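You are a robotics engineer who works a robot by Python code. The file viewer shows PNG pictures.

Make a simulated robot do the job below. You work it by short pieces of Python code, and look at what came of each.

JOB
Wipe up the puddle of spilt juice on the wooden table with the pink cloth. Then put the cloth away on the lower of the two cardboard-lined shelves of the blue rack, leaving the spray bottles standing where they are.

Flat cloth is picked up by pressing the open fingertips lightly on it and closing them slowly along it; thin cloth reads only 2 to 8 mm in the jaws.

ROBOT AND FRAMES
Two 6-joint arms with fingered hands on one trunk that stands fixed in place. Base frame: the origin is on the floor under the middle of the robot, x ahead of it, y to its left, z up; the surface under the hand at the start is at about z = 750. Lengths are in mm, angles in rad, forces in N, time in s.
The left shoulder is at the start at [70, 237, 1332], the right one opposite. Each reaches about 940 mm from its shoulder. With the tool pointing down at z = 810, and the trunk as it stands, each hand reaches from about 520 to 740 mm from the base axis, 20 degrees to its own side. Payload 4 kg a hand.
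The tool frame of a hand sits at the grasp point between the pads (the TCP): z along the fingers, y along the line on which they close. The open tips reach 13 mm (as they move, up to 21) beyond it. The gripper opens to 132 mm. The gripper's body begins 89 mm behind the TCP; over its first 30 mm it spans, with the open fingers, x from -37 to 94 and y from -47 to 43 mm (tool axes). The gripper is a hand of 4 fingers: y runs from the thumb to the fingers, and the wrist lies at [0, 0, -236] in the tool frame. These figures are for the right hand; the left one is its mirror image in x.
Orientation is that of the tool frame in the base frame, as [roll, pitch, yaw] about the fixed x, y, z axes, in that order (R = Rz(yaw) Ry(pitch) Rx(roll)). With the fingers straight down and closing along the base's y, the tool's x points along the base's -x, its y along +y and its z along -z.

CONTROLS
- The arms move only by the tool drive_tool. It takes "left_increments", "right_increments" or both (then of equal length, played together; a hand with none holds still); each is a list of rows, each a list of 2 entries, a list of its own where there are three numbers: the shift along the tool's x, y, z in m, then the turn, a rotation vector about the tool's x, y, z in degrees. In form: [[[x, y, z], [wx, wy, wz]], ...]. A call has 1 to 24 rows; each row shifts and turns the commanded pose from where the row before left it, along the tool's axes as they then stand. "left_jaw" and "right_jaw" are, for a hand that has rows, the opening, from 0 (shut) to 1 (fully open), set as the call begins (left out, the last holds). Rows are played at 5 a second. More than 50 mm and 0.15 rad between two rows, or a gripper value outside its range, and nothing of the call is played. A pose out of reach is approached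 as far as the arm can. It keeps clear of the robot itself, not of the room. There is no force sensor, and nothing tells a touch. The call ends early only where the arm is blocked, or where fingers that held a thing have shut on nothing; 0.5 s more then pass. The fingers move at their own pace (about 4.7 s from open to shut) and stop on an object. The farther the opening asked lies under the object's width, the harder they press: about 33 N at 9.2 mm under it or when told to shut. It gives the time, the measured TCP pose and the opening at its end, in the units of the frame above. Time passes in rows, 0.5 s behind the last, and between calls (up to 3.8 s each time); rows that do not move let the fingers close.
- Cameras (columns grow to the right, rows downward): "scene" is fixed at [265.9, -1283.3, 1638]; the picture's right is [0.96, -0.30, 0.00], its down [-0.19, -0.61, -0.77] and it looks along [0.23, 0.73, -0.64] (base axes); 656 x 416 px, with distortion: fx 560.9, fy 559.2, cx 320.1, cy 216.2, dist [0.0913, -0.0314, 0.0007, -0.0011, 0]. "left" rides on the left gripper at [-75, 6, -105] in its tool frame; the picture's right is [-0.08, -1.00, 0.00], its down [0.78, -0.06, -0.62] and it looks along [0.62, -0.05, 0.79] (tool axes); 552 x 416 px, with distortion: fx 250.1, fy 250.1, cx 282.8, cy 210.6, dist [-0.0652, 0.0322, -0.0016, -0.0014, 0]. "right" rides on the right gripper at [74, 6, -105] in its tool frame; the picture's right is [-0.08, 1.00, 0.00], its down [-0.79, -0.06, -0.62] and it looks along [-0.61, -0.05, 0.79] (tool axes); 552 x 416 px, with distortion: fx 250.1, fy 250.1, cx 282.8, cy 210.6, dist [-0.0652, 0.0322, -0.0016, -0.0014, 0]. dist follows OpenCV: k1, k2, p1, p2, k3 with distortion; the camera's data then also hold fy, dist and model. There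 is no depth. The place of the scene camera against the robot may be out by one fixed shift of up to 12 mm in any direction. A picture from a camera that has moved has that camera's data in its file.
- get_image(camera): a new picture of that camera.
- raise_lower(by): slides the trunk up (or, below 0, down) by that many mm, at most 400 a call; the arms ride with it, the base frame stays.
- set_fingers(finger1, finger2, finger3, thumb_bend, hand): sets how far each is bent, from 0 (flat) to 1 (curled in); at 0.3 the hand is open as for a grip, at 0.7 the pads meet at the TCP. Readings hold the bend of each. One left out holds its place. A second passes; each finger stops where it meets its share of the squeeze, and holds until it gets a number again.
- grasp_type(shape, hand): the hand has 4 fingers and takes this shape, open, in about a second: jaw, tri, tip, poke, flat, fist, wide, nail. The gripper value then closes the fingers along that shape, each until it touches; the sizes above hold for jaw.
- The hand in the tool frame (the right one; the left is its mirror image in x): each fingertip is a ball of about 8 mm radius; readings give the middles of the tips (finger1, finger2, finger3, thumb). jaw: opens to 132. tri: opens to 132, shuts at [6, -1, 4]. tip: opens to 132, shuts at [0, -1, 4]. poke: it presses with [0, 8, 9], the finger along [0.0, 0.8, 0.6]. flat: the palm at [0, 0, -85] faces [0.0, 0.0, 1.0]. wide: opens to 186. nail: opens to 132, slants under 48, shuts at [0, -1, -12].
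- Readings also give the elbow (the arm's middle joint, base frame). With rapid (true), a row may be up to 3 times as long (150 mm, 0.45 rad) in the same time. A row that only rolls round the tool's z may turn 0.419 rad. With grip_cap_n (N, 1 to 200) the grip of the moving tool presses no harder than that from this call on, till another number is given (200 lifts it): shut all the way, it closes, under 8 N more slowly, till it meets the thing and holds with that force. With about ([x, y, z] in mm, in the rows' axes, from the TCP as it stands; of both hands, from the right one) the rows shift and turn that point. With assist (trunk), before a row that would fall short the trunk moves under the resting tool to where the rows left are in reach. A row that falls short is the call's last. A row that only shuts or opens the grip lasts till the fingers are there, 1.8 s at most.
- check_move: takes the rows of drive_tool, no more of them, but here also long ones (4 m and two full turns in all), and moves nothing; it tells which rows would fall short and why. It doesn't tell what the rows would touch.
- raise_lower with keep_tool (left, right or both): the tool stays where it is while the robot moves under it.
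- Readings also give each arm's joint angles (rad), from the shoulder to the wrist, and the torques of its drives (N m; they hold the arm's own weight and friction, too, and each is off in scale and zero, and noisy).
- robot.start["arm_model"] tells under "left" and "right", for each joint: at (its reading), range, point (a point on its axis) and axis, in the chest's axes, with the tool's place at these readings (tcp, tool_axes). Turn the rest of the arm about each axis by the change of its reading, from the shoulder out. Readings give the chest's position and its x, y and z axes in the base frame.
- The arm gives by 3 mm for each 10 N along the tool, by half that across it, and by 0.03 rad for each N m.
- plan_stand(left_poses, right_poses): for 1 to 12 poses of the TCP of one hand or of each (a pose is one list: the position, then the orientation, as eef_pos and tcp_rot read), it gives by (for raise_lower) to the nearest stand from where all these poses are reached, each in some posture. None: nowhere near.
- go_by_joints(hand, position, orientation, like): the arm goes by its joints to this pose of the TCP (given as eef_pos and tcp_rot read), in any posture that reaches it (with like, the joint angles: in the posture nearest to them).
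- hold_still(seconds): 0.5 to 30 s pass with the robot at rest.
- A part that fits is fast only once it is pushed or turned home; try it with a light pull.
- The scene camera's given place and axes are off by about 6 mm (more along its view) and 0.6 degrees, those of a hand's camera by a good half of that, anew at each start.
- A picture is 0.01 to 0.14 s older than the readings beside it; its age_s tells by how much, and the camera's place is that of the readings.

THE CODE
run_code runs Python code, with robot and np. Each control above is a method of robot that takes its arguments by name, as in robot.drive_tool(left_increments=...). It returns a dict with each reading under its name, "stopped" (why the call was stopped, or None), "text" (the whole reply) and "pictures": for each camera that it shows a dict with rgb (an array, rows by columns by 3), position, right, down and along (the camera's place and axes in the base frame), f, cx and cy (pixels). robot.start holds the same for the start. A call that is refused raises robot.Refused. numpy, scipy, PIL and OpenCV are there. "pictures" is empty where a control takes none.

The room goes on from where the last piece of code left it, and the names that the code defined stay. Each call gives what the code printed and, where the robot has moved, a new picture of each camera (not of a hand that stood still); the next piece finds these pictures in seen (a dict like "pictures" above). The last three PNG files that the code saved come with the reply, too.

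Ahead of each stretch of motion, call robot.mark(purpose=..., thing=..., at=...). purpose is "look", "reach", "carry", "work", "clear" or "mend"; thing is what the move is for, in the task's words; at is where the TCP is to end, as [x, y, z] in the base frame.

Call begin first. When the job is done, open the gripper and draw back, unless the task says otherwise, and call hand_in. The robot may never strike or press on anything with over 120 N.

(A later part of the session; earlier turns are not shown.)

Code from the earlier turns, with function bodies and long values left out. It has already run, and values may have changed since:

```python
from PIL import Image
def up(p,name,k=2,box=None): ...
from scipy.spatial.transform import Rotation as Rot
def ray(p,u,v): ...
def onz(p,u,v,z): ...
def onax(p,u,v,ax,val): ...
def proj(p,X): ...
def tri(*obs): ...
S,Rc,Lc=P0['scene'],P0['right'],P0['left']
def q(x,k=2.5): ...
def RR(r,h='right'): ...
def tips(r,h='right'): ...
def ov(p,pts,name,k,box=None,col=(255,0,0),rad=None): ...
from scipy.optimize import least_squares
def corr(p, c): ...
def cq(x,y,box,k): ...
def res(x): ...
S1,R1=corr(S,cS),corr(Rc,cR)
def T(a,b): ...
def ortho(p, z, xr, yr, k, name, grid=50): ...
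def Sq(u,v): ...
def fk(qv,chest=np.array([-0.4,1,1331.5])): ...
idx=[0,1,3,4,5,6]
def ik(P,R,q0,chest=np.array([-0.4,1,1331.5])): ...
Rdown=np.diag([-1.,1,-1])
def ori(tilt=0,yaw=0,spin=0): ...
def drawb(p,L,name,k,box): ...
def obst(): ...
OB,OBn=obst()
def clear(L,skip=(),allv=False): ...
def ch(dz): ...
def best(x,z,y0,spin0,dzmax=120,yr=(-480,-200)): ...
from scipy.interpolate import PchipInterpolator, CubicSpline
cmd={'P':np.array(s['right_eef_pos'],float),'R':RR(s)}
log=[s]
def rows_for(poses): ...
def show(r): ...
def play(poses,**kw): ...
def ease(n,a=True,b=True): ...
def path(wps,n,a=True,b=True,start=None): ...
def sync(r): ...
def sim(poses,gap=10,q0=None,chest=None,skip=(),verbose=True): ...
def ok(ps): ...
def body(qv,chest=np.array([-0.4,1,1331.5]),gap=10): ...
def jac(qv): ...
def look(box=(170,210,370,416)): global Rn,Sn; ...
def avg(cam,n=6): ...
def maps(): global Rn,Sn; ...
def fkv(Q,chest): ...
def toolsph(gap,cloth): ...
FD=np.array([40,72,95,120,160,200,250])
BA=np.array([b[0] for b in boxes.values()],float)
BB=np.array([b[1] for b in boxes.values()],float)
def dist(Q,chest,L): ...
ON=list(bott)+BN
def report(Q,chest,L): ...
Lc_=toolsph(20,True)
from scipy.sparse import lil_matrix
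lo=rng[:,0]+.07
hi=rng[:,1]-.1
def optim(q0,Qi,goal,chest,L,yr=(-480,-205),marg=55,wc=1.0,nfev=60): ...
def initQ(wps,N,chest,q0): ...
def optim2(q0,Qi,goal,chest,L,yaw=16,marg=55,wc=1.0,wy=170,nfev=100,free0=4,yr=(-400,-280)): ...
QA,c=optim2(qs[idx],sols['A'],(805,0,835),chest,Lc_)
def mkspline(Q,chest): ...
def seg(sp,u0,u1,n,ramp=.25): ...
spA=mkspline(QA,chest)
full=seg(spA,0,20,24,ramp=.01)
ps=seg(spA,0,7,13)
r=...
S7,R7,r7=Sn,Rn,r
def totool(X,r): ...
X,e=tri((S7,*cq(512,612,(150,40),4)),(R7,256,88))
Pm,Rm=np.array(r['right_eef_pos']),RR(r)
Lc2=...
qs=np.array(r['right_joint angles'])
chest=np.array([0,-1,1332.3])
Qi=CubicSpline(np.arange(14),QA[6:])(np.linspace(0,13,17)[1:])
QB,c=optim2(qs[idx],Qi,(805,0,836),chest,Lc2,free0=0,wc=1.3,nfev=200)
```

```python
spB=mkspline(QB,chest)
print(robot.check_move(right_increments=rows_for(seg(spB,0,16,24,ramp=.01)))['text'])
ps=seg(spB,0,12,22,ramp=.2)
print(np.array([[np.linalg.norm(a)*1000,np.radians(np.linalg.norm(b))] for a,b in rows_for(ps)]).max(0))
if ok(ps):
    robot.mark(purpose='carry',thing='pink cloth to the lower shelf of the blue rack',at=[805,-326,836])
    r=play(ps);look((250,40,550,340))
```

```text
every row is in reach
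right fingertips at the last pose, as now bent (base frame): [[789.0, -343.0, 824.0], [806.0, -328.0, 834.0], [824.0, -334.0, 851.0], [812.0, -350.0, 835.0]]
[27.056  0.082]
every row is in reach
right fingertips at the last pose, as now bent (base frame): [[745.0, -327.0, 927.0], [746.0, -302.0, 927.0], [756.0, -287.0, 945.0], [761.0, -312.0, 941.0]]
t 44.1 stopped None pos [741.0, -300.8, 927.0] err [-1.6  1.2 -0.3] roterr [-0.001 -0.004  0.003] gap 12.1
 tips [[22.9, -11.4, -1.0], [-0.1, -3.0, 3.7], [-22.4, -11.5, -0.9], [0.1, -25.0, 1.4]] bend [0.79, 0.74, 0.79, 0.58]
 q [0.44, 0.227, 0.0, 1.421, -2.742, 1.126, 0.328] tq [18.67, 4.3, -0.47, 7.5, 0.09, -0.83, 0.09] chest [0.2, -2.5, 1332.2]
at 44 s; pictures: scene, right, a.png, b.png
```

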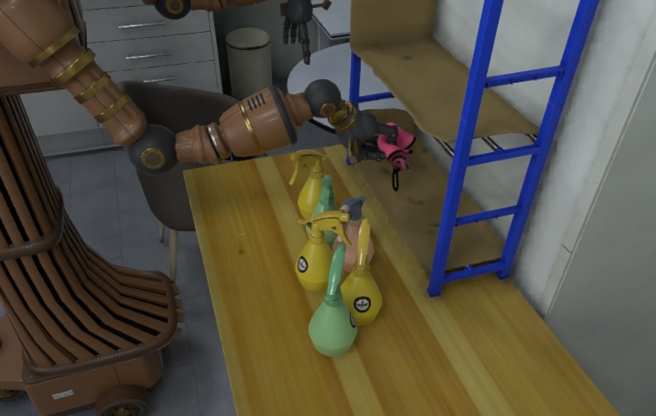

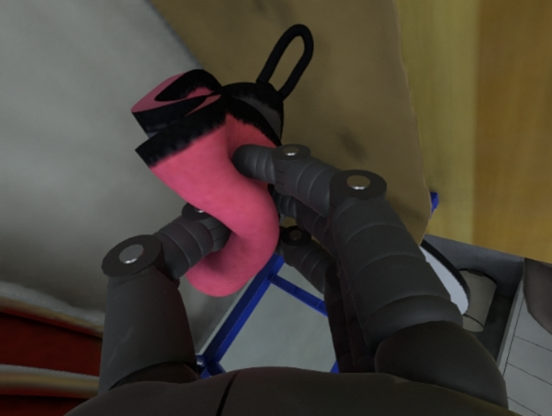

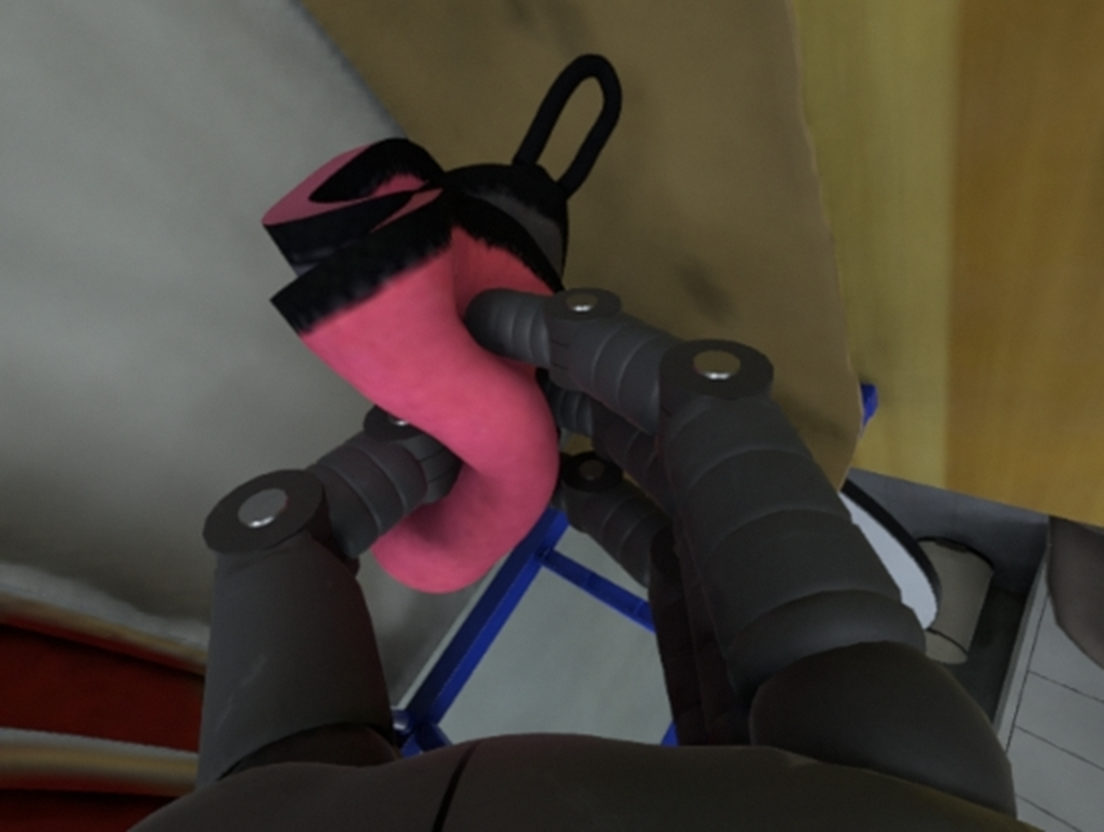

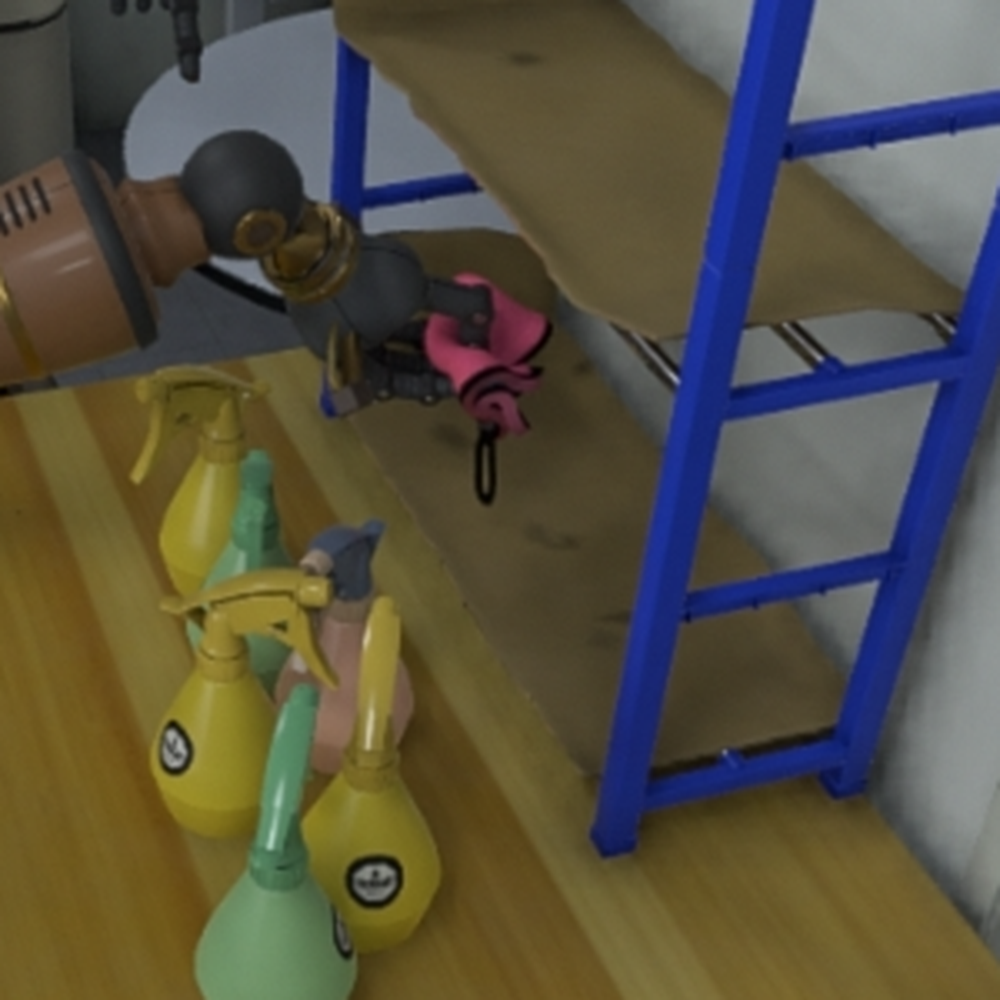

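```python
S8,R8=Sn,Rn
print('stain',tri((S1,q(962),q(427)),(R8,q(705,2),q(288,2))))
print('stain2',tri((S1,q(1052),q(507)),(R8,q(522,2),q(12,2))))
for u,v in [(790,5),(805,130),(830,240),(850,360)]: print('front',onz(R8,q(u,2),q(v,2),790))
for u,v in [(300,0),(400,130)]: print('back',onz(R8,q(u,2),q(v,2),792))
X,e=tri((S8,*cq(486,500,(250,40),10/3)),(R8,q(595,2),q(60,2)));print('loop tip',X,e,totool(X,r))
X,e=tri((S8,*cq(492,425,(250,40),10/3)),(R8,q(540,2),q(175,2)));print('loop root',X,e,totool(X,r))
BA[0]=[735,-600,1074]
qs=np.array(r['right_joint angles'])
for P,tl_,yaw in [((805,-326,836),37,16),((808,-326,826),35,16),((805,-326,822),34,16),((810,-326,830),36,16)]:
    qg,e=ik(np.array(P,float),ori(tl_,yaw),[.7,.1,0,.7,-2.7,.8,1.2],chest);print(tl_,round(e,1),end=' ');report(qg[idx][None],chest,Lc2)
    D=dist(qg[idx][None],chest,toolsph(70,False))[0][0];print('   ',dict(zip(ON,D.min(0).round().tolist())))
```

```text
stain (array([ 786.8, -226.8,  807.1]), [1.6, 1.6])
stain2 (array([ 825.5, -359.8,  796.4]), [0.5, 0.5])
front [ 729.595 -326.739  790.   ]
front [ 731.819 -288.148  790.   ]
front [ 729.965 -240.54   790.   ]
front [ 730.091 -166.399  790.   ]
back [ 971.403 -413.732  792.   ]
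back [ 966.274 -340.483  792.   ]
loop tip [ 762.4 -346.4  840.4] [0.2, 0.2] [69. 15. 71.]
loop root [ 764.3 -333.7  886.8] [7.6, 7.6] [40. -7. 40.]
37 0.0 [ 805. -326.  836.] z [ 0.58  0.17 -0.8 ] y [-0.28  0.96  0.  ] W [ 668. -365. 1025.] [ 0.78  0.2   0.63 -2.65  0.85  0.98] 35 fore95 G2
    {'G1': 191.0, 'Y1': 137.0, 'Y2': 109.0, 'Pk': 58.0, 'G2': 35.0, 'Y3': 38.0, 'upper': 39.0, 'postL': 165.0, 'postR': 177.0, 'endL': 153.0, 'endL2': 166.0, 'endR': 179.0, 'wall': 95.0, 'table': 57.0, 'lower': 17.0}
35 0.0 [ 808. -326.  826.] z [ 0.55  0.16 -0.82] y [-0.28  0.96  0.  ] W [ 678. -363. 1020.] [ 0.86  0.19  0.47 -2.67  0.81  0.95] 35 wrist upper
    {'G1': 196.0, 'Y1': 139.0, 'Y2': 115.0, 'Pk': 62.0, 'G2': 38.0, 'Y3': 43.0, 'upper': 35.0, 'postL': 166.0, 'postR': 178.0, 'endL': 153.0, 'endL2': 166.0, 'endR': 180.0, 'wall': 92.0, 'table': 48.0, 'lower': 8.0}
34 0.0 [ 805. -326.  822.] z [ 0.54  0.15 -0.83] y [-0.28  0.96  0.  ] W [ 678. -362. 1018.] [ 0.87  0.18  0.45 -2.68  0.82  0.95] 36 wrist upper
    {'G1': 197.0, 'Y1': 140.0, 'Y2': 115.0, 'Pk': 62.0, 'G2': 37.0, 'Y3': 42.0, 'upper': 36.0, 'postL': 165.0, 'postR': 178.0, 'endL': 153.0, 'endL2': 166.0, 'endR': 180.0, 'wall': 95.0, 'table': 44.0, 'lower': 4.0}
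36 0.0 [ 810. -326.  830.] z [ 0.57  0.16 -0.81] y [-0.28  0.96  0.  ] W [ 677. -364. 1021.] [ 0.85  0.19  0.5  -2.65  0.81  0.95] 35 wrist upper
    {'G1': 195.0, 'Y1': 139.0, 'Y2': 114.0, 'Pk': 62.0, 'G2': 37.0, 'Y3': 43.0, 'upper': 35.0, 'postL': 166.0, 'postR': 178.0, 'endL': 153.0, 'endL2': 166.0, 'endR': 180.0, 'wall': 90.0, 'table': 52.0, 'lower': 12.0}
at 44 s; pictures: none, as the robot has not moved
```

```python
BB[-1][2]=803
Pq,Rq,_=fkv(QB,chest)
wps=[(Pq[12]+[2,0,0],Rq[12]),(Pq[13]+[6,0,2],Rq[13]),(Pq[14]+[10,0,3],Rq[14]),(np.array([815,-326,840.]),ori(38,16))]
start8=(cmd['P'].copy(),cmd['R'].copy())
ps=path(wps,16)
def simq(ps,L,q0=None):
    qq=np.array(log[-1]['right_joint angles']) if q0 is None else q0;Q=[]
    for P,R in ps:
        qq,e=ik(np.array(P,float),R,qq,chest);Q.append(qq[idx])
        if e>.5: print('IK err',e)
    report(np.array(Q),chest,L);return np.array(Q)
Q_=simq(ps,Lc2)
print(np.array([[np.linalg.norm(a)*1000,np.radians(np.linalg.norm(b))] for a,b in rows_for(ps)]).max(0))
if ok(ps) and dist(Q_,chest,Lc2)[0][:,:,:-2].min()>25:
    robot.mark(purpose='carry',thing='pink cloth to the lower shelf of the blue rack',at=[815,-326,840])
    r=play(ps);look((250,40,550,340))
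```

```text
[ 744. -301.  926.] z [ 0.67  0.15 -0.73] y [-0.71  0.43 -0.56] W [ 586. -336. 1098.] [ 0.45  0.22  1.4  -2.74  1.13  0.33] 39 fing Y3
[ 747. -300.  923.] z [ 0.67  0.15 -0.73] y [-0.7   0.45 -0.55] W [ 589. -335. 1095.] [ 0.46  0.22  1.38 -2.74  1.11  0.35] 40 fing Y3
[ 752. -298.  918.] z [ 0.67  0.16 -0.73] y [-0.7   0.48 -0.53] W [ 595. -335. 1090.] [ 0.47  0.21  1.34 -2.74  1.1   0.37] 42 cam Pk
[ 759. -296.  911.] z [ 0.66  0.16 -0.73] y [-0.69  0.52 -0.51] W [ 603. -335. 1084.] [ 0.49  0.2   1.3  -2.73  1.08  0.4 ] 41 cam Pk
[ 767. -295.  904.] z [ 0.66  0.17 -0.73] y [-0.67  0.57 -0.47] W [ 611. -336. 1078.] [ 0.52  0.2   1.24 -2.72  1.05  0.44] 39 cam Pk
[ 775. -296.  898.] z [ 0.65  0.18 -0.74] y [-0.65  0.63 -0.42] W [ 621. -339. 1072.] [ 0.55  0.2   1.17 -2.7   1.03  0.49] 38 box upper
[ 782. -297.  891.] z [ 0.64  0.19 -0.74] y [-0.62  0.69 -0.36] W [ 631. -342. 1067.] [ 0.59  0.19  1.1  -2.68  1.02  0.56] 38 box upper
[ 790. -300.  884.] z [ 0.63  0.2  -0.75] y [-0.59  0.75 -0.29] W [ 641. -346. 1062.] [ 0.62  0.19  1.02 -2.67  0.99  0.62] 39 fore120 Y3
[ 796. -304.  877.] z [ 0.62  0.2  -0.76] y [-0.54  0.81 -0.23] W [ 650. -351. 1056.] [ 0.66  0.2   0.94 -2.66  0.97  0.69] 40 fore120 Y3
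[ 802. -310.  869.] z [ 0.61  0.2  -0.77] y [-0.49  0.86 -0.17] W [ 657. -356. 1050.] [ 0.7   0.2   0.86 -2.65  0.94  0.75] 38 wrist upper
[ 806. -314.  861.] z [ 0.61  0.19 -0.77] y [-0.44  0.89 -0.12] W [ 663. -359. 1044.] [ 0.73  0.2   0.78 -2.64  0.91  0.81] 34 wrist upper
[ 809. -318.  854.] z [ 0.6   0.19 -0.78] y [-0.38  0.92 -0.08] W [ 667. -362. 1038.] [ 0.76  0.2   0.71 -2.64  0.88  0.86] 33 wrist upper
[ 812. -322.  848.] z [ 0.6   0.18 -0.78] y [-0.34  0.94 -0.04] W [ 671. -364. 1033.] [ 0.79  0.2   0.65 -2.64  0.86  0.89] 32 wrist upper
[ 814. -324.  844.] z [ 0.59  0.17 -0.79] y [-0.31  0.95 -0.02] W [ 673. -365. 1029.] [ 0.81  0.19  0.6  -2.63  0.83  0.92] 32 wrist upper
[ 815. -325.  841.] z [ 0.59  0.17 -0.79] y [-0.28  0.96 -0.  ] W [ 675. -366. 1027.] [ 0.82  0.19  0.56 -2.63  0.82  0.94] 32 wrist upper
[ 815. -326.  840.] z [ 0.59  0.17 -0.79] y [-0.28  0.96  0.  ] W [ 675. -366. 1026.] [ 0.83  0.19  0.55 -2.63  0.81  0.94] 32 cloth wall
[10.981  0.096]
every row is in reach
right fingertips at the last pose, as now bent (base frame): [[800.0, -342.0, 827.0], [817.0, -328.0, 838.0], [835.0, -332.0, 855.0], [822.0, -350.0, 840.0]]
t 48.5 stopped None pos [815.5, -326.4, 840.6] err [ 0.5 -0.4  0.6] roterr [-0.     0.002 -0.003] gap 11.8
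 tips [[23.2, -13.2, -2.2], [-0.5, -1.8, 3.2], [-22.4, -11.5, -0.9], [0.4, -23.8, 1.2]] bend [0.79, 0.74, 0.78, 0.58]
 q [0.824, 0.195, 0.0, 0.564, -2.637, 0.822, 0.953] tq [23.33, 4.78, -0.64, 7.21, 0.33, -0.56, 0.03] chest [0.2, -2.5, 1332.2]
at 49 s; pictures: scene, right, a.png, b.png
```

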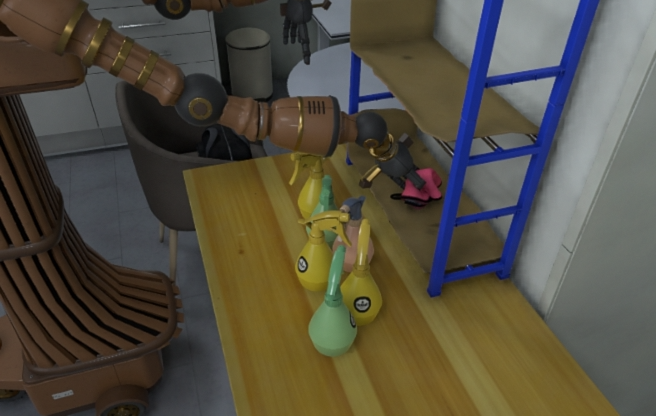

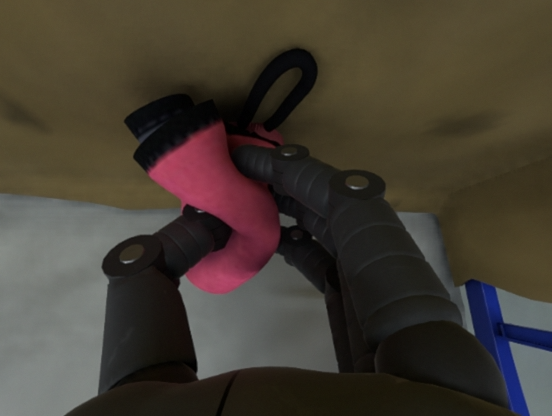

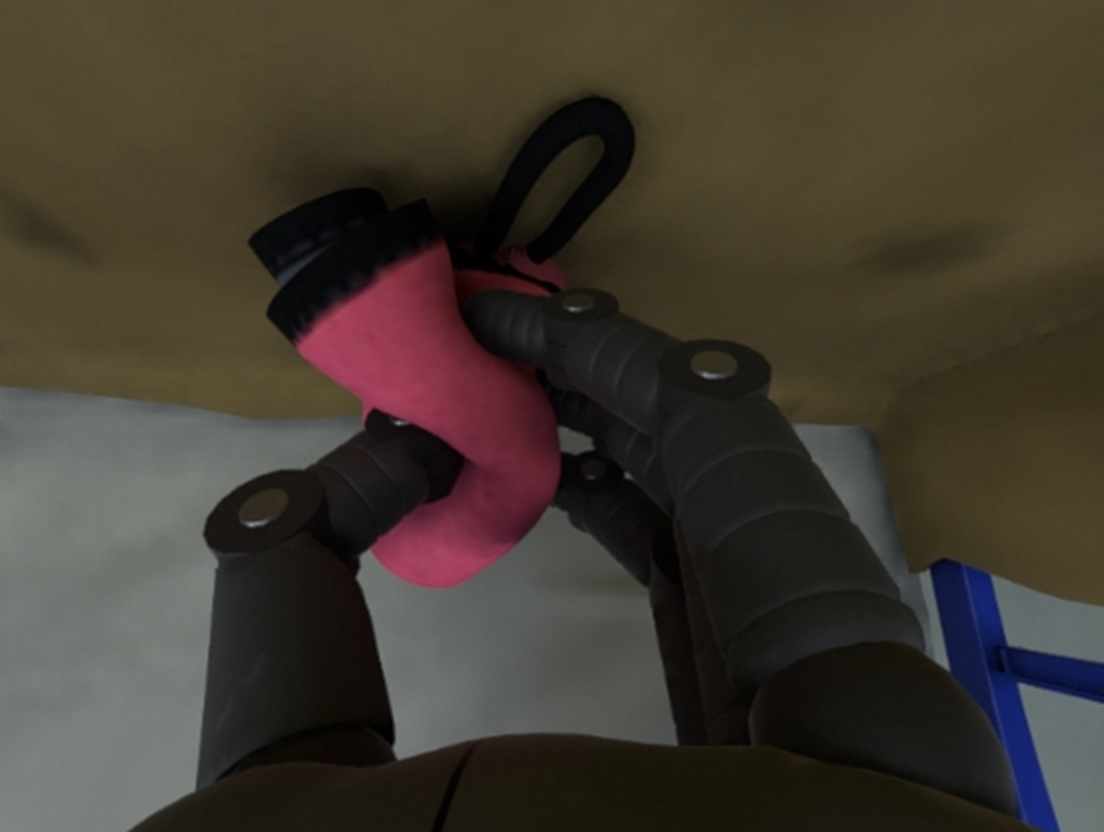

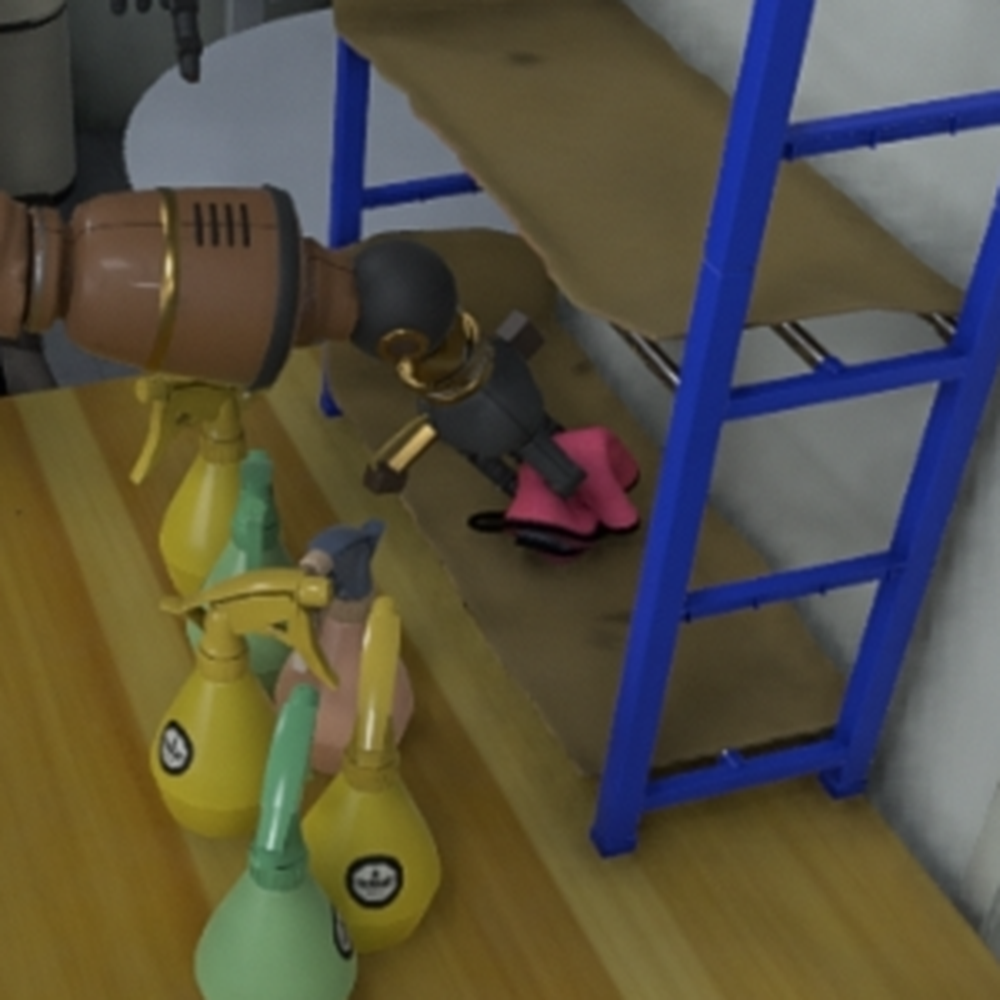

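```python
robot.mark(purpose='clear',thing='pink cloth',at=[815,-326,840])
r=play([(cmd['P'],cmd['R'])]*3,right_jaw=0.6);look((300,100,500,300))
```

```text
t 50.0 stopped None pos [815.4, -326.6, 840.4] err [ 0.4 -0.6  0.4] roterr [ 0.001  0.003 -0.004] gap 79.0
 tips [[22.9, 48.2, 4.9], [-0.3, 48.1, 4.7], [-23.1, 47.1, 4.5], [0.7, -48.4, 3.8]] bend [0.46, 0.46, 0.46, 0.46]
 q [0.824, 0.195, 0.0, 0.564, -2.639, 0.822, 0.956] tq [24.0, 3.81, -0.79, 6.94, 0.35, -0.58, 0.03] chest [0.2, -2.6, 1332.2]
at 50 s; pictures: scene, right, a.png, b.png
```

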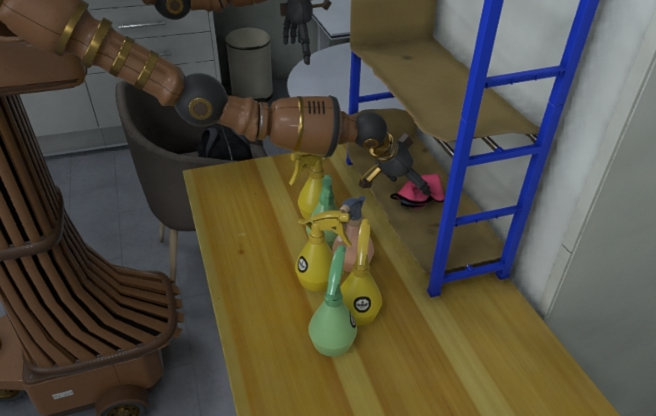

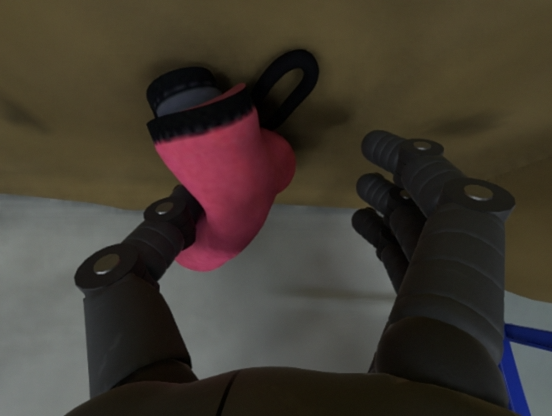

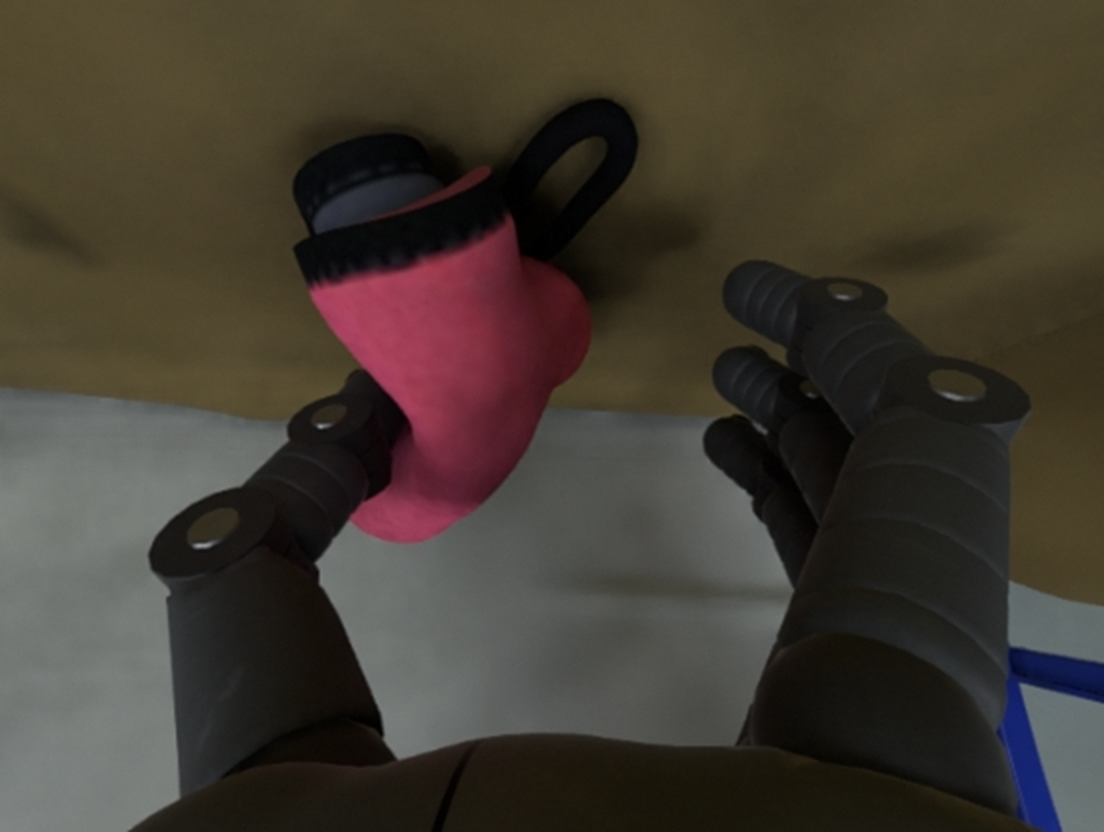

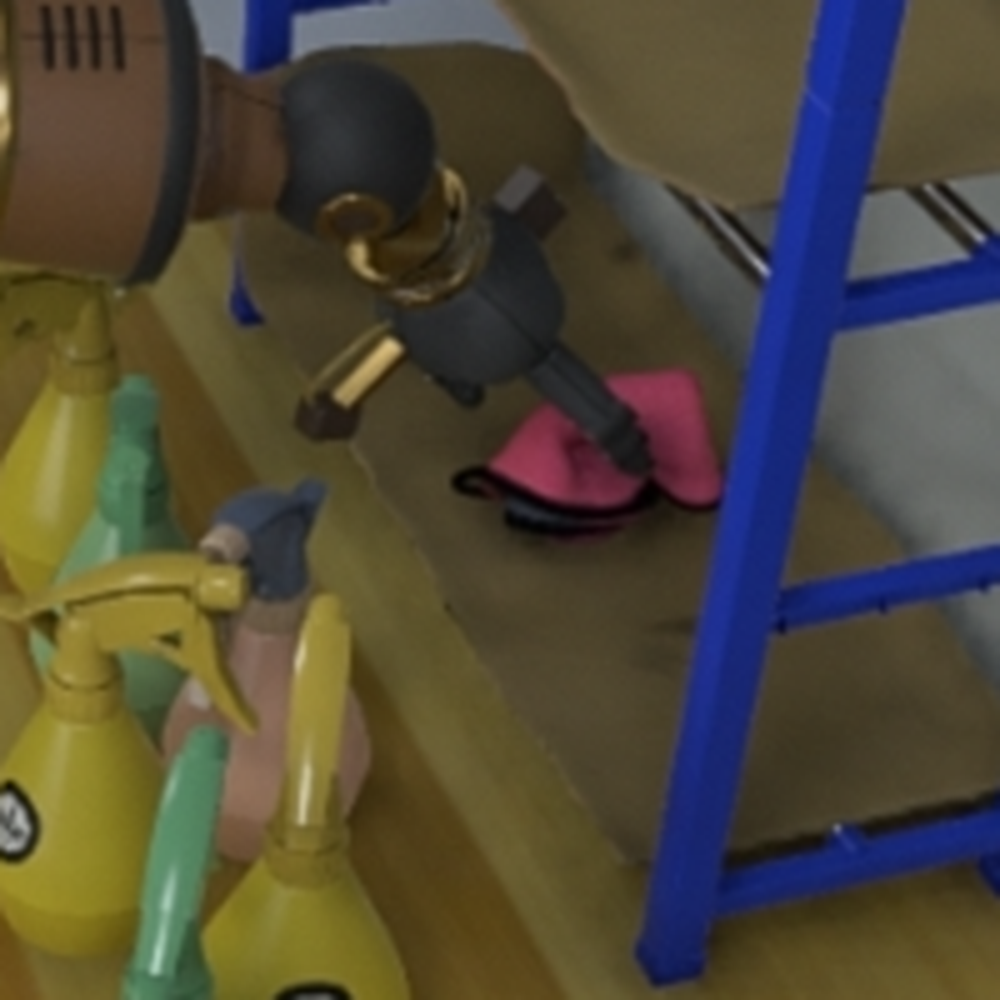

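```python
Pm,Rm=np.array(r['right_eef_pos']),RR(r);qs=np.array(r['right_joint angles'])
CL=np.array([Pm+Rm@np.array(v,float) for v in [(-40,-25,0),(-15,-15,0),(10,-15,0),(35,-25,0)]])
Lo=toolsph(79,False)
def optim3(q0,Qi,goal,L,marg=55,wc=1.3,wy=170):
    N=len(Qi);nm=[l[2] for l in L]+['f']*len(FD);soft=np.array([n in('tip','fing','thumb') for n in nm])
    _,Ps,Rs,Ws=dist(q0[None],chest,L)
    def res(x):
        Q=x.reshape(N,6);D,P,R,W=dist(Q,chest,L);D[:3,soft,-2:]=500
        c=np.sqrt((np.maximum(0,marg-D)**4).sum(1)+1e-9)/25*wc
        th=P+R@np.array([0,-48,4.]);tl=(th-Ps[0])@Rs[0]
        cc=6*np.maximum(0,tl[:,1]+54)*np.clip((tl[:,2]+60)/20,0,1)
        F=np.c_[np.r_[Ps,P],.7*np.r_[Ws,W],wy*np.r_[Rs,R][:,:,1],60*np.r_[q0[None],Q]]
        d1=np.diff(F,axis=0);d2=np.r_[np.zeros((1,F.shape[1])),np.diff(d1,axis=0)]
        g=np.r_[3*(P[-1]-goal),4*(tl[0]-[0,-54,-22])]
        return np.r_[np.c_[c,cc,.35*d1,1.2*d2].ravel(),g]
    m=(len(res(Qi.ravel()))-6)//N;Sp=lil_matrix((m*N+6,6*N))
    for k in range(N): Sp[k*m:(k+1)*m,max(0,k-2)*6:(k+1)*6]=1
    Sp[-6:-3,-6:]=1;Sp[-3:,:6]=1
    f=least_squares(res,np.clip(Qi,lo+1e-3,hi-1e-3).ravel(),bounds=(np.tile(lo,N),np.tile(hi,N)),jac_sparsity=Sp,max_nfev=200)
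    return f.x.reshape(N,6),f.cost
QC,c=optim3(qs[idx],QB[::-1][1:15],np.array([490,-340,1060.]),Lo);print(c);report(QC,chest,Lo)
P_,R_,_=fkv(QC,chest);print(((P_+R_@np.array([0,-48,4.])-Pm)@Rm)[:4].round())
```

```text
7609.875390532184
[ 800. -336.  859.] z [ 0.61  0.1  -0.79] y [-0.34  0.93 -0.14] W [ 656. -360. 1045.] [ 0.7   0.2   0.84 -2.76  0.92  0.96] 39 cam Pk
[ 786. -326.  892.] z [ 0.67  0.09 -0.74] y [-0.44  0.84 -0.3 ] W [ 628. -346. 1067.] [ 0.58  0.2   1.11 -2.79  0.98  0.84] 34 cam Pk
[ 762. -323.  924.] z [ 0.7   0.09 -0.71] y [-0.53  0.72 -0.44] W [ 597. -343. 1092.] [ 0.48  0.23  1.33 -2.79  1.05  0.7 ] 28 box upper
[ 732. -329.  956.] z [ 0.69  0.07 -0.72] y [-0.57  0.66 -0.49] W [ 569. -346. 1126.] [ 0.42  0.27  1.52 -2.79  1.18  0.68] 36 cam G2
[ 697. -337.  982.] z [ 0.68  0.05 -0.73] y [-0.58  0.65 -0.49] W [ 536. -348. 1155.] [ 0.36  0.32  1.69 -2.78  1.3   0.74] 34 thumb upper
[ 667. -341. 1005.] z [ 0.67  0.03 -0.74] y [-0.57  0.66 -0.49] W [ 509. -349. 1181.] [ 0.32  0.38  1.83 -2.76  1.39  0.81] 44 thumb upper
[ 641. -344. 1023.] z [ 0.66  0.02 -0.75] y [-0.57  0.66 -0.48] W [ 485. -348. 1201.] [ 0.28  0.43  1.93 -2.74  1.47  0.87] 47 tip G2
[ 617. -345. 1035.] z [ 0.64  0.01 -0.77] y [-0.57  0.67 -0.48] W [ 465. -347. 1216.] [ 0.26  0.47  2.02 -2.71  1.53  0.93] 53 tip Y3
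[ 594. -345. 1044.] z [ 0.62 -0.   -0.78] y [-0.58  0.67 -0.47] W [ 447. -345. 1229.] [ 0.23  0.52  2.09 -2.68  1.59  0.98] 54 tip Y3
[ 573. -345. 1050.] z [ 0.6  -0.01 -0.8 ] y [-0.59  0.67 -0.45] W [ 430. -343. 1239.] [ 0.21  0.56  2.15 -2.64  1.64  1.03] 55 tip Y3
[ 552. -344. 1054.] z [ 0.58 -0.02 -0.82] y [-0.6   0.67 -0.44] W [ 415. -340. 1247.] [ 0.18  0.61  2.21 -2.61  1.69  1.08] 60 tip Y3
[ 531. -343. 1057.] z [ 0.55 -0.02 -0.84] y [-0.61  0.67 -0.42] W [ 401. -338. 1254.] [ 0.16  0.65  2.26 -2.57  1.73  1.13] 67 tip Y3
[ 511. -342. 1058.] z [ 0.52 -0.03 -0.85] y [-0.63  0.67 -0.4 ] W [ 388. -335. 1260.] [ 0.14  0.7   2.31 -2.53  1.77  1.18] 77 tip Y3
[ 490. -340. 1060.] z [ 0.49 -0.04 -0.87] y [-0.64  0.67 -0.39] W [ 375. -331. 1266.] [ 0.12  0.74  2.36 -2.48  1.8   1.23] 87 tip Y3
[[  -4.  -52.  -25.]
 [ -26.  -36.  -60.]
 [ -37.  -22. -100.]
 [ -36.  -18. -145.]]
at 50 s; pictures: none, as the robot has not moved
```

```python
spC=mkspline(QC,chest)
print(robot.check_move(right_increments=rows_for(seg(spC,0,14,24,ramp=.01)))['text'])
ps=seg(spC,0,2,7,ramp=.35);Q_=simq(ps,Lo)
if ok(ps) and dist(Q_,chest,Lo)[0][:,:,:-2].min()>22:
    robot.mark(purpose='clear',thing='pink cloth',at=[490,-340,1060])
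    r=play(ps);look((300,100,500,300))
```

```text
every row is in reach
right fingertips at the last pose, as now bent (base frame): [[448.0, -325.0, 1031.0], [462.0, -308.0, 1038.0], [476.0, -291.0, 1045.0], [523.0, -372.0, 1076.0]]
[ 813. -328.  842.] z [ 0.59  0.16 -0.79] y [-0.28  0.96 -0.02] W [ 673. -366. 1028.] [ 0.81  0.2   0.59 -2.65  0.83  0.95] 33 wrist upper
[ 808. -332.  847.] z [ 0.59  0.14 -0.79] y [-0.3   0.95 -0.06] W [ 668. -364. 1034.] [ 0.77  0.2   0.68 -2.7   0.87  0.97] 34 wrist upper
[ 801. -336.  857.] z [ 0.6   0.1  -0.79] y [-0.33  0.93 -0.13] W [ 658. -360. 1043.] [ 0.71  0.2   0.82 -2.75  0.91  0.96] 39 wrist upper
[ 795. -333.  869.] z [ 0.63  0.09 -0.78] y [-0.37  0.91 -0.2 ] W [ 647. -355. 1052.] [ 0.65  0.2   0.94 -2.78  0.94  0.93] 35 cam Pk
[ 790. -329.  882.] z [ 0.65  0.09 -0.76] y [-0.41  0.87 -0.25] W [ 637. -350. 1061.] [ 0.61  0.2   1.04 -2.79  0.96  0.88] 34 cam Pk
[ 787. -326.  889.] z [ 0.66  0.09 -0.75] y [-0.44  0.85 -0.29] W [ 631. -347. 1066.] [ 0.58  0.2   1.09 -2.79  0.97  0.85] 34 cam Pk
[ 786. -326.  892.] z [ 0.67  0.09 -0.74] y [-0.44  0.84 -0.3 ] W [ 628. -346. 1067.] [ 0.58  0.2   1.11 -2.79  0.98  0.84] 34 cam Pk
every row is in reach
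right fingertips at the last pose, as now bent (base frame): [[753.0, -296.0, 860.0], [767.0, -284.0, 874.0], [781.0, -273.0, 888.0], [810.0, -366.0, 904.0]]
t 52.2 stopped None pos [784.6, -326.2, 891.6] err [-0.9 -0.6 -0.3] roterr [-0.001  0.     0.   ] gap 79.1
 tips [[22.9, 48.2, 4.9], [-0.3, 48.1, 4.7], [-23.1, 47.1, 4.5], [0.7, -48.4, 3.8]] bend [0.46, 0.46, 0.46, 0.46]
 q [0.572, 0.206, 0.0, 1.117, -2.791, 0.981, 0.843] tq [20.42, 4.01, -0.53, 7.39, 0.18, -0.74, 0.02] chest [0.2, -2.7, 1332.2]
at 52 s; pictures: scene, right, a.png, b.png
```

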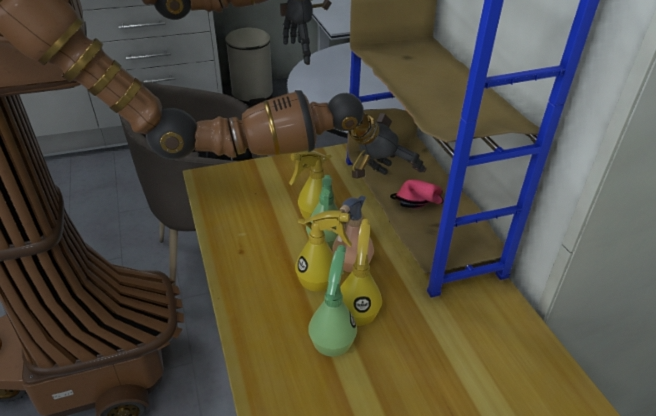

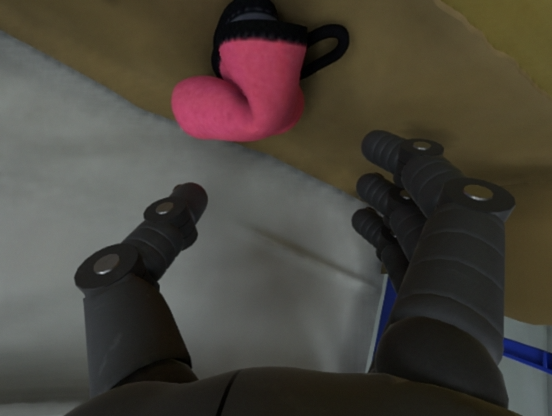

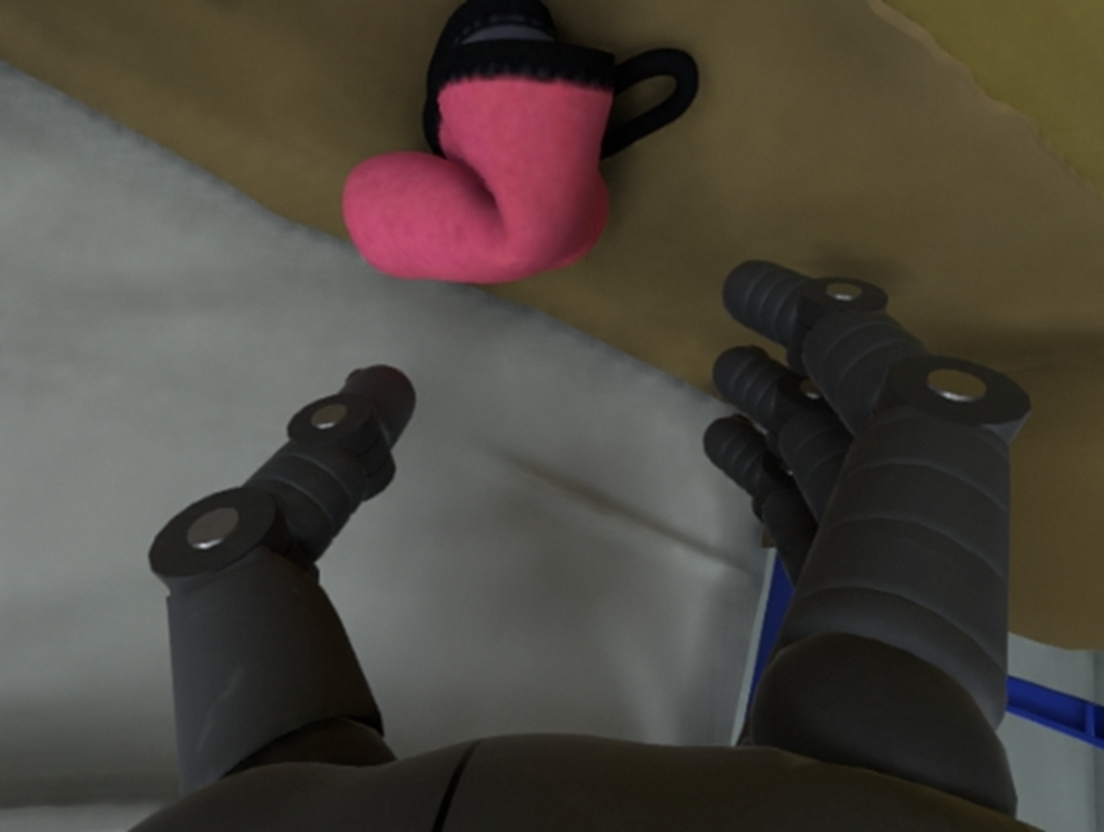

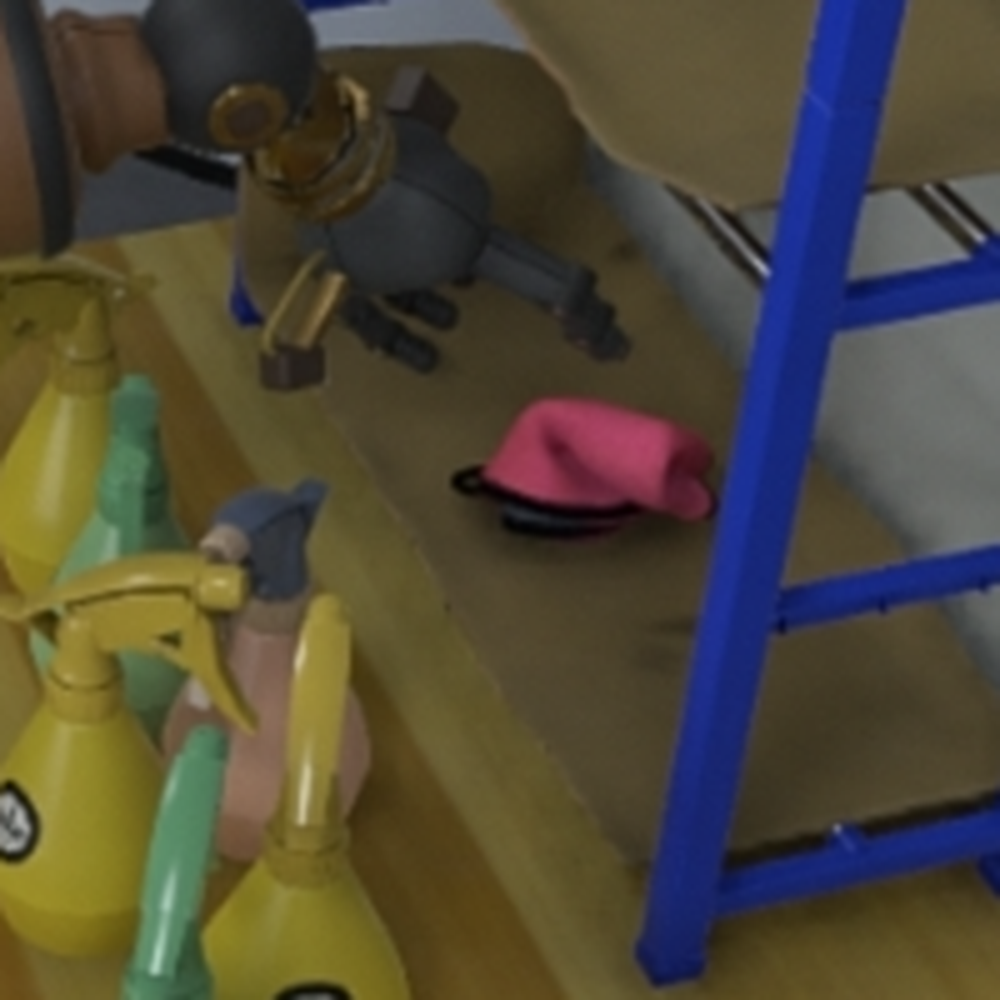

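```python
ps=seg(spC,2,14,18,ramp=.25);Q_=simq(ps,Lo)
if ok(ps) and dist(Q_,chest,Lo)[0][:,:,:-2].min()>22:
    robot.mark(purpose='clear',thing='pink cloth',at=[490,-340,1060])
    r=play(ps)
    Sn=avg('scene')
    up(Sn,'a.png',2.5)
    bx=(270,130,410,370)
    A=np.concatenate([np.array(Image.fromarray(x['rgb']).crop(bx).resize((560,960),Image.LANCZOS)) for x in(S,Sn)],1);Image.fromarray(A).save('b.png')
    ortho(Sn,810,(680,980),(-620,-60),2,'c.png')
```

```text
[ 785. -325.  893.] z [ 0.67  0.09 -0.74] y [-0.45  0.84 -0.31] W [ 627. -346. 1068.] [ 0.57  0.2   1.12 -2.79  0.98  0.84] 34 cam Pk
[ 782. -324.  898.] z [ 0.67  0.09 -0.73] y [-0.46  0.82 -0.33] W [ 623. -345. 1071.] [ 0.56  0.21  1.15 -2.79  0.99  0.81] 31 box upper
[ 777. -323.  906.] z [ 0.68  0.09 -0.72] y [-0.49  0.79 -0.36] W [ 615. -343. 1077.] [ 0.53  0.21  1.21 -2.79  1.    0.78] 28 box upper
[ 768. -322.  917.] z [ 0.69  0.09 -0.71] y [-0.52  0.75 -0.41] W [ 604. -343. 1086.] [ 0.5   0.22  1.28 -2.79  1.03  0.73] 27 box upper
[ 754. -324.  933.] z [ 0.7   0.08 -0.71] y [-0.55  0.7  -0.46] W [ 589. -343. 1101.] [ 0.46  0.24  1.39 -2.79  1.08  0.68] 31 box upper
[ 736. -328.  952.] z [ 0.69  0.07 -0.72] y [-0.57  0.66 -0.48] W [ 572. -345. 1122.] [ 0.43  0.26  1.5  -2.79  1.16  0.67] 34 palm upper
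[ 714. -334.  969.] z [ 0.68  0.06 -0.73] y [-0.58  0.65 -0.49] W [ 552. -347. 1141.] [ 0.39  0.3   1.61 -2.79  1.24  0.7 ] 30 thumb upper
[ 690. -338.  986.] z [ 0.68  0.04 -0.74] y [-0.57  0.66 -0.49] W [ 531. -348. 1160.] [ 0.35  0.33  1.72 -2.78  1.32  0.75] 37 thumb upper
[ 668. -341. 1004.] z [ 0.67  0.03 -0.74] y [-0.57  0.66 -0.49] W [ 510. -349. 1180.] [ 0.32  0.37  1.82 -2.76  1.39  0.81] 43 thumb upper
[ 644. -344. 1021.] z [ 0.66  0.02 -0.75] y [-0.57  0.66 -0.49] W [ 488. -348. 1198.] [ 0.29  0.42  1.92 -2.74  1.46  0.86] 46 tip G2
[ 619. -345. 1035.] z [ 0.64  0.01 -0.76] y [-0.57  0.67 -0.48] W [ 466. -347. 1215.] [ 0.26  0.47  2.01 -2.71  1.53  0.92] 53 tip Y3
[ 592. -345. 1045.] z [ 0.62 -0.   -0.78] y [-0.58  0.67 -0.46] W [ 445. -345. 1230.] [ 0.23  0.52  2.1  -2.67  1.59  0.99] 54 tip Y3
[ 565. -345. 1052.] z [ 0.59 -0.01 -0.81] y [-0.59  0.67 -0.45] W [ 425. -342. 1242.] [ 0.2   0.58  2.17 -2.63  1.66  1.05] 56 tip Y3
[ 538. -343. 1056.] z [ 0.56 -0.02 -0.83] y [-0.61  0.67 -0.43] W [ 406. -339. 1252.] [ 0.17  0.64  2.24 -2.58  1.71  1.11] 64 tip Y3
[ 517. -342. 1058.] z [ 0.53 -0.03 -0.85] y [-0.62  0.67 -0.41] W [ 392. -336. 1258.] [ 0.15  0.68  2.29 -2.54  1.75  1.17] 73 tip Y3
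[ 502. -341. 1059.] z [ 0.51 -0.03 -0.86] y [-0.63  0.67 -0.4 ] W [ 382. -333. 1263.] [ 0.13  0.71  2.33 -2.51  1.78  1.2 ] 81 tip Y3
[ 493. -340. 1060.] z [ 0.49 -0.04 -0.87] y [-0.64  0.67 -0.39] W [ 376. -332. 1265.] [ 0.12  0.73  2.35 -2.49  1.8   1.23] 85 tip Y3
[ 490. -340. 1060.] z [ 0.49 -0.04 -0.87] y [-0.64  0.67 -0.39] W [ 375. -331. 1266.] [ 0.12  0.74  2.36 -2.48  1.8   1.23] 87 tip Y3
every row is in reach
right fingertips at the last pose, as now bent (base frame): [[448.0, -325.0, 1030.0], [462.0, -308.0, 1037.0], [476.0, -291.0, 1045.0], [523.0, -372.0, 1076.0]]
t 56.3 stopped None pos [490.0, -339.4, 1060.3] err [-0.4  0.7  0.3] roterr [ 0.001 -0.     0.003] gap 79.1
 tips [[22.9, 48.2, 4.9], [-0.3, 48.1, 4.7], [-23.1, 47.1, 4.5], [0.7, -48.4, 3.8]] bend [0.46, 0.46, 0.46, 0.46]
 q [0.115, 0.752, 0.0, 2.358, -2.473, 1.796, 1.237] tq [9.5, 10.04, -0.74, 3.34, -0.12, -0.57, 0.08] chest [0.3, -2.5, 1332.2]
at 56 s; pictures: scene, right, a.png, b.png, c.png
```

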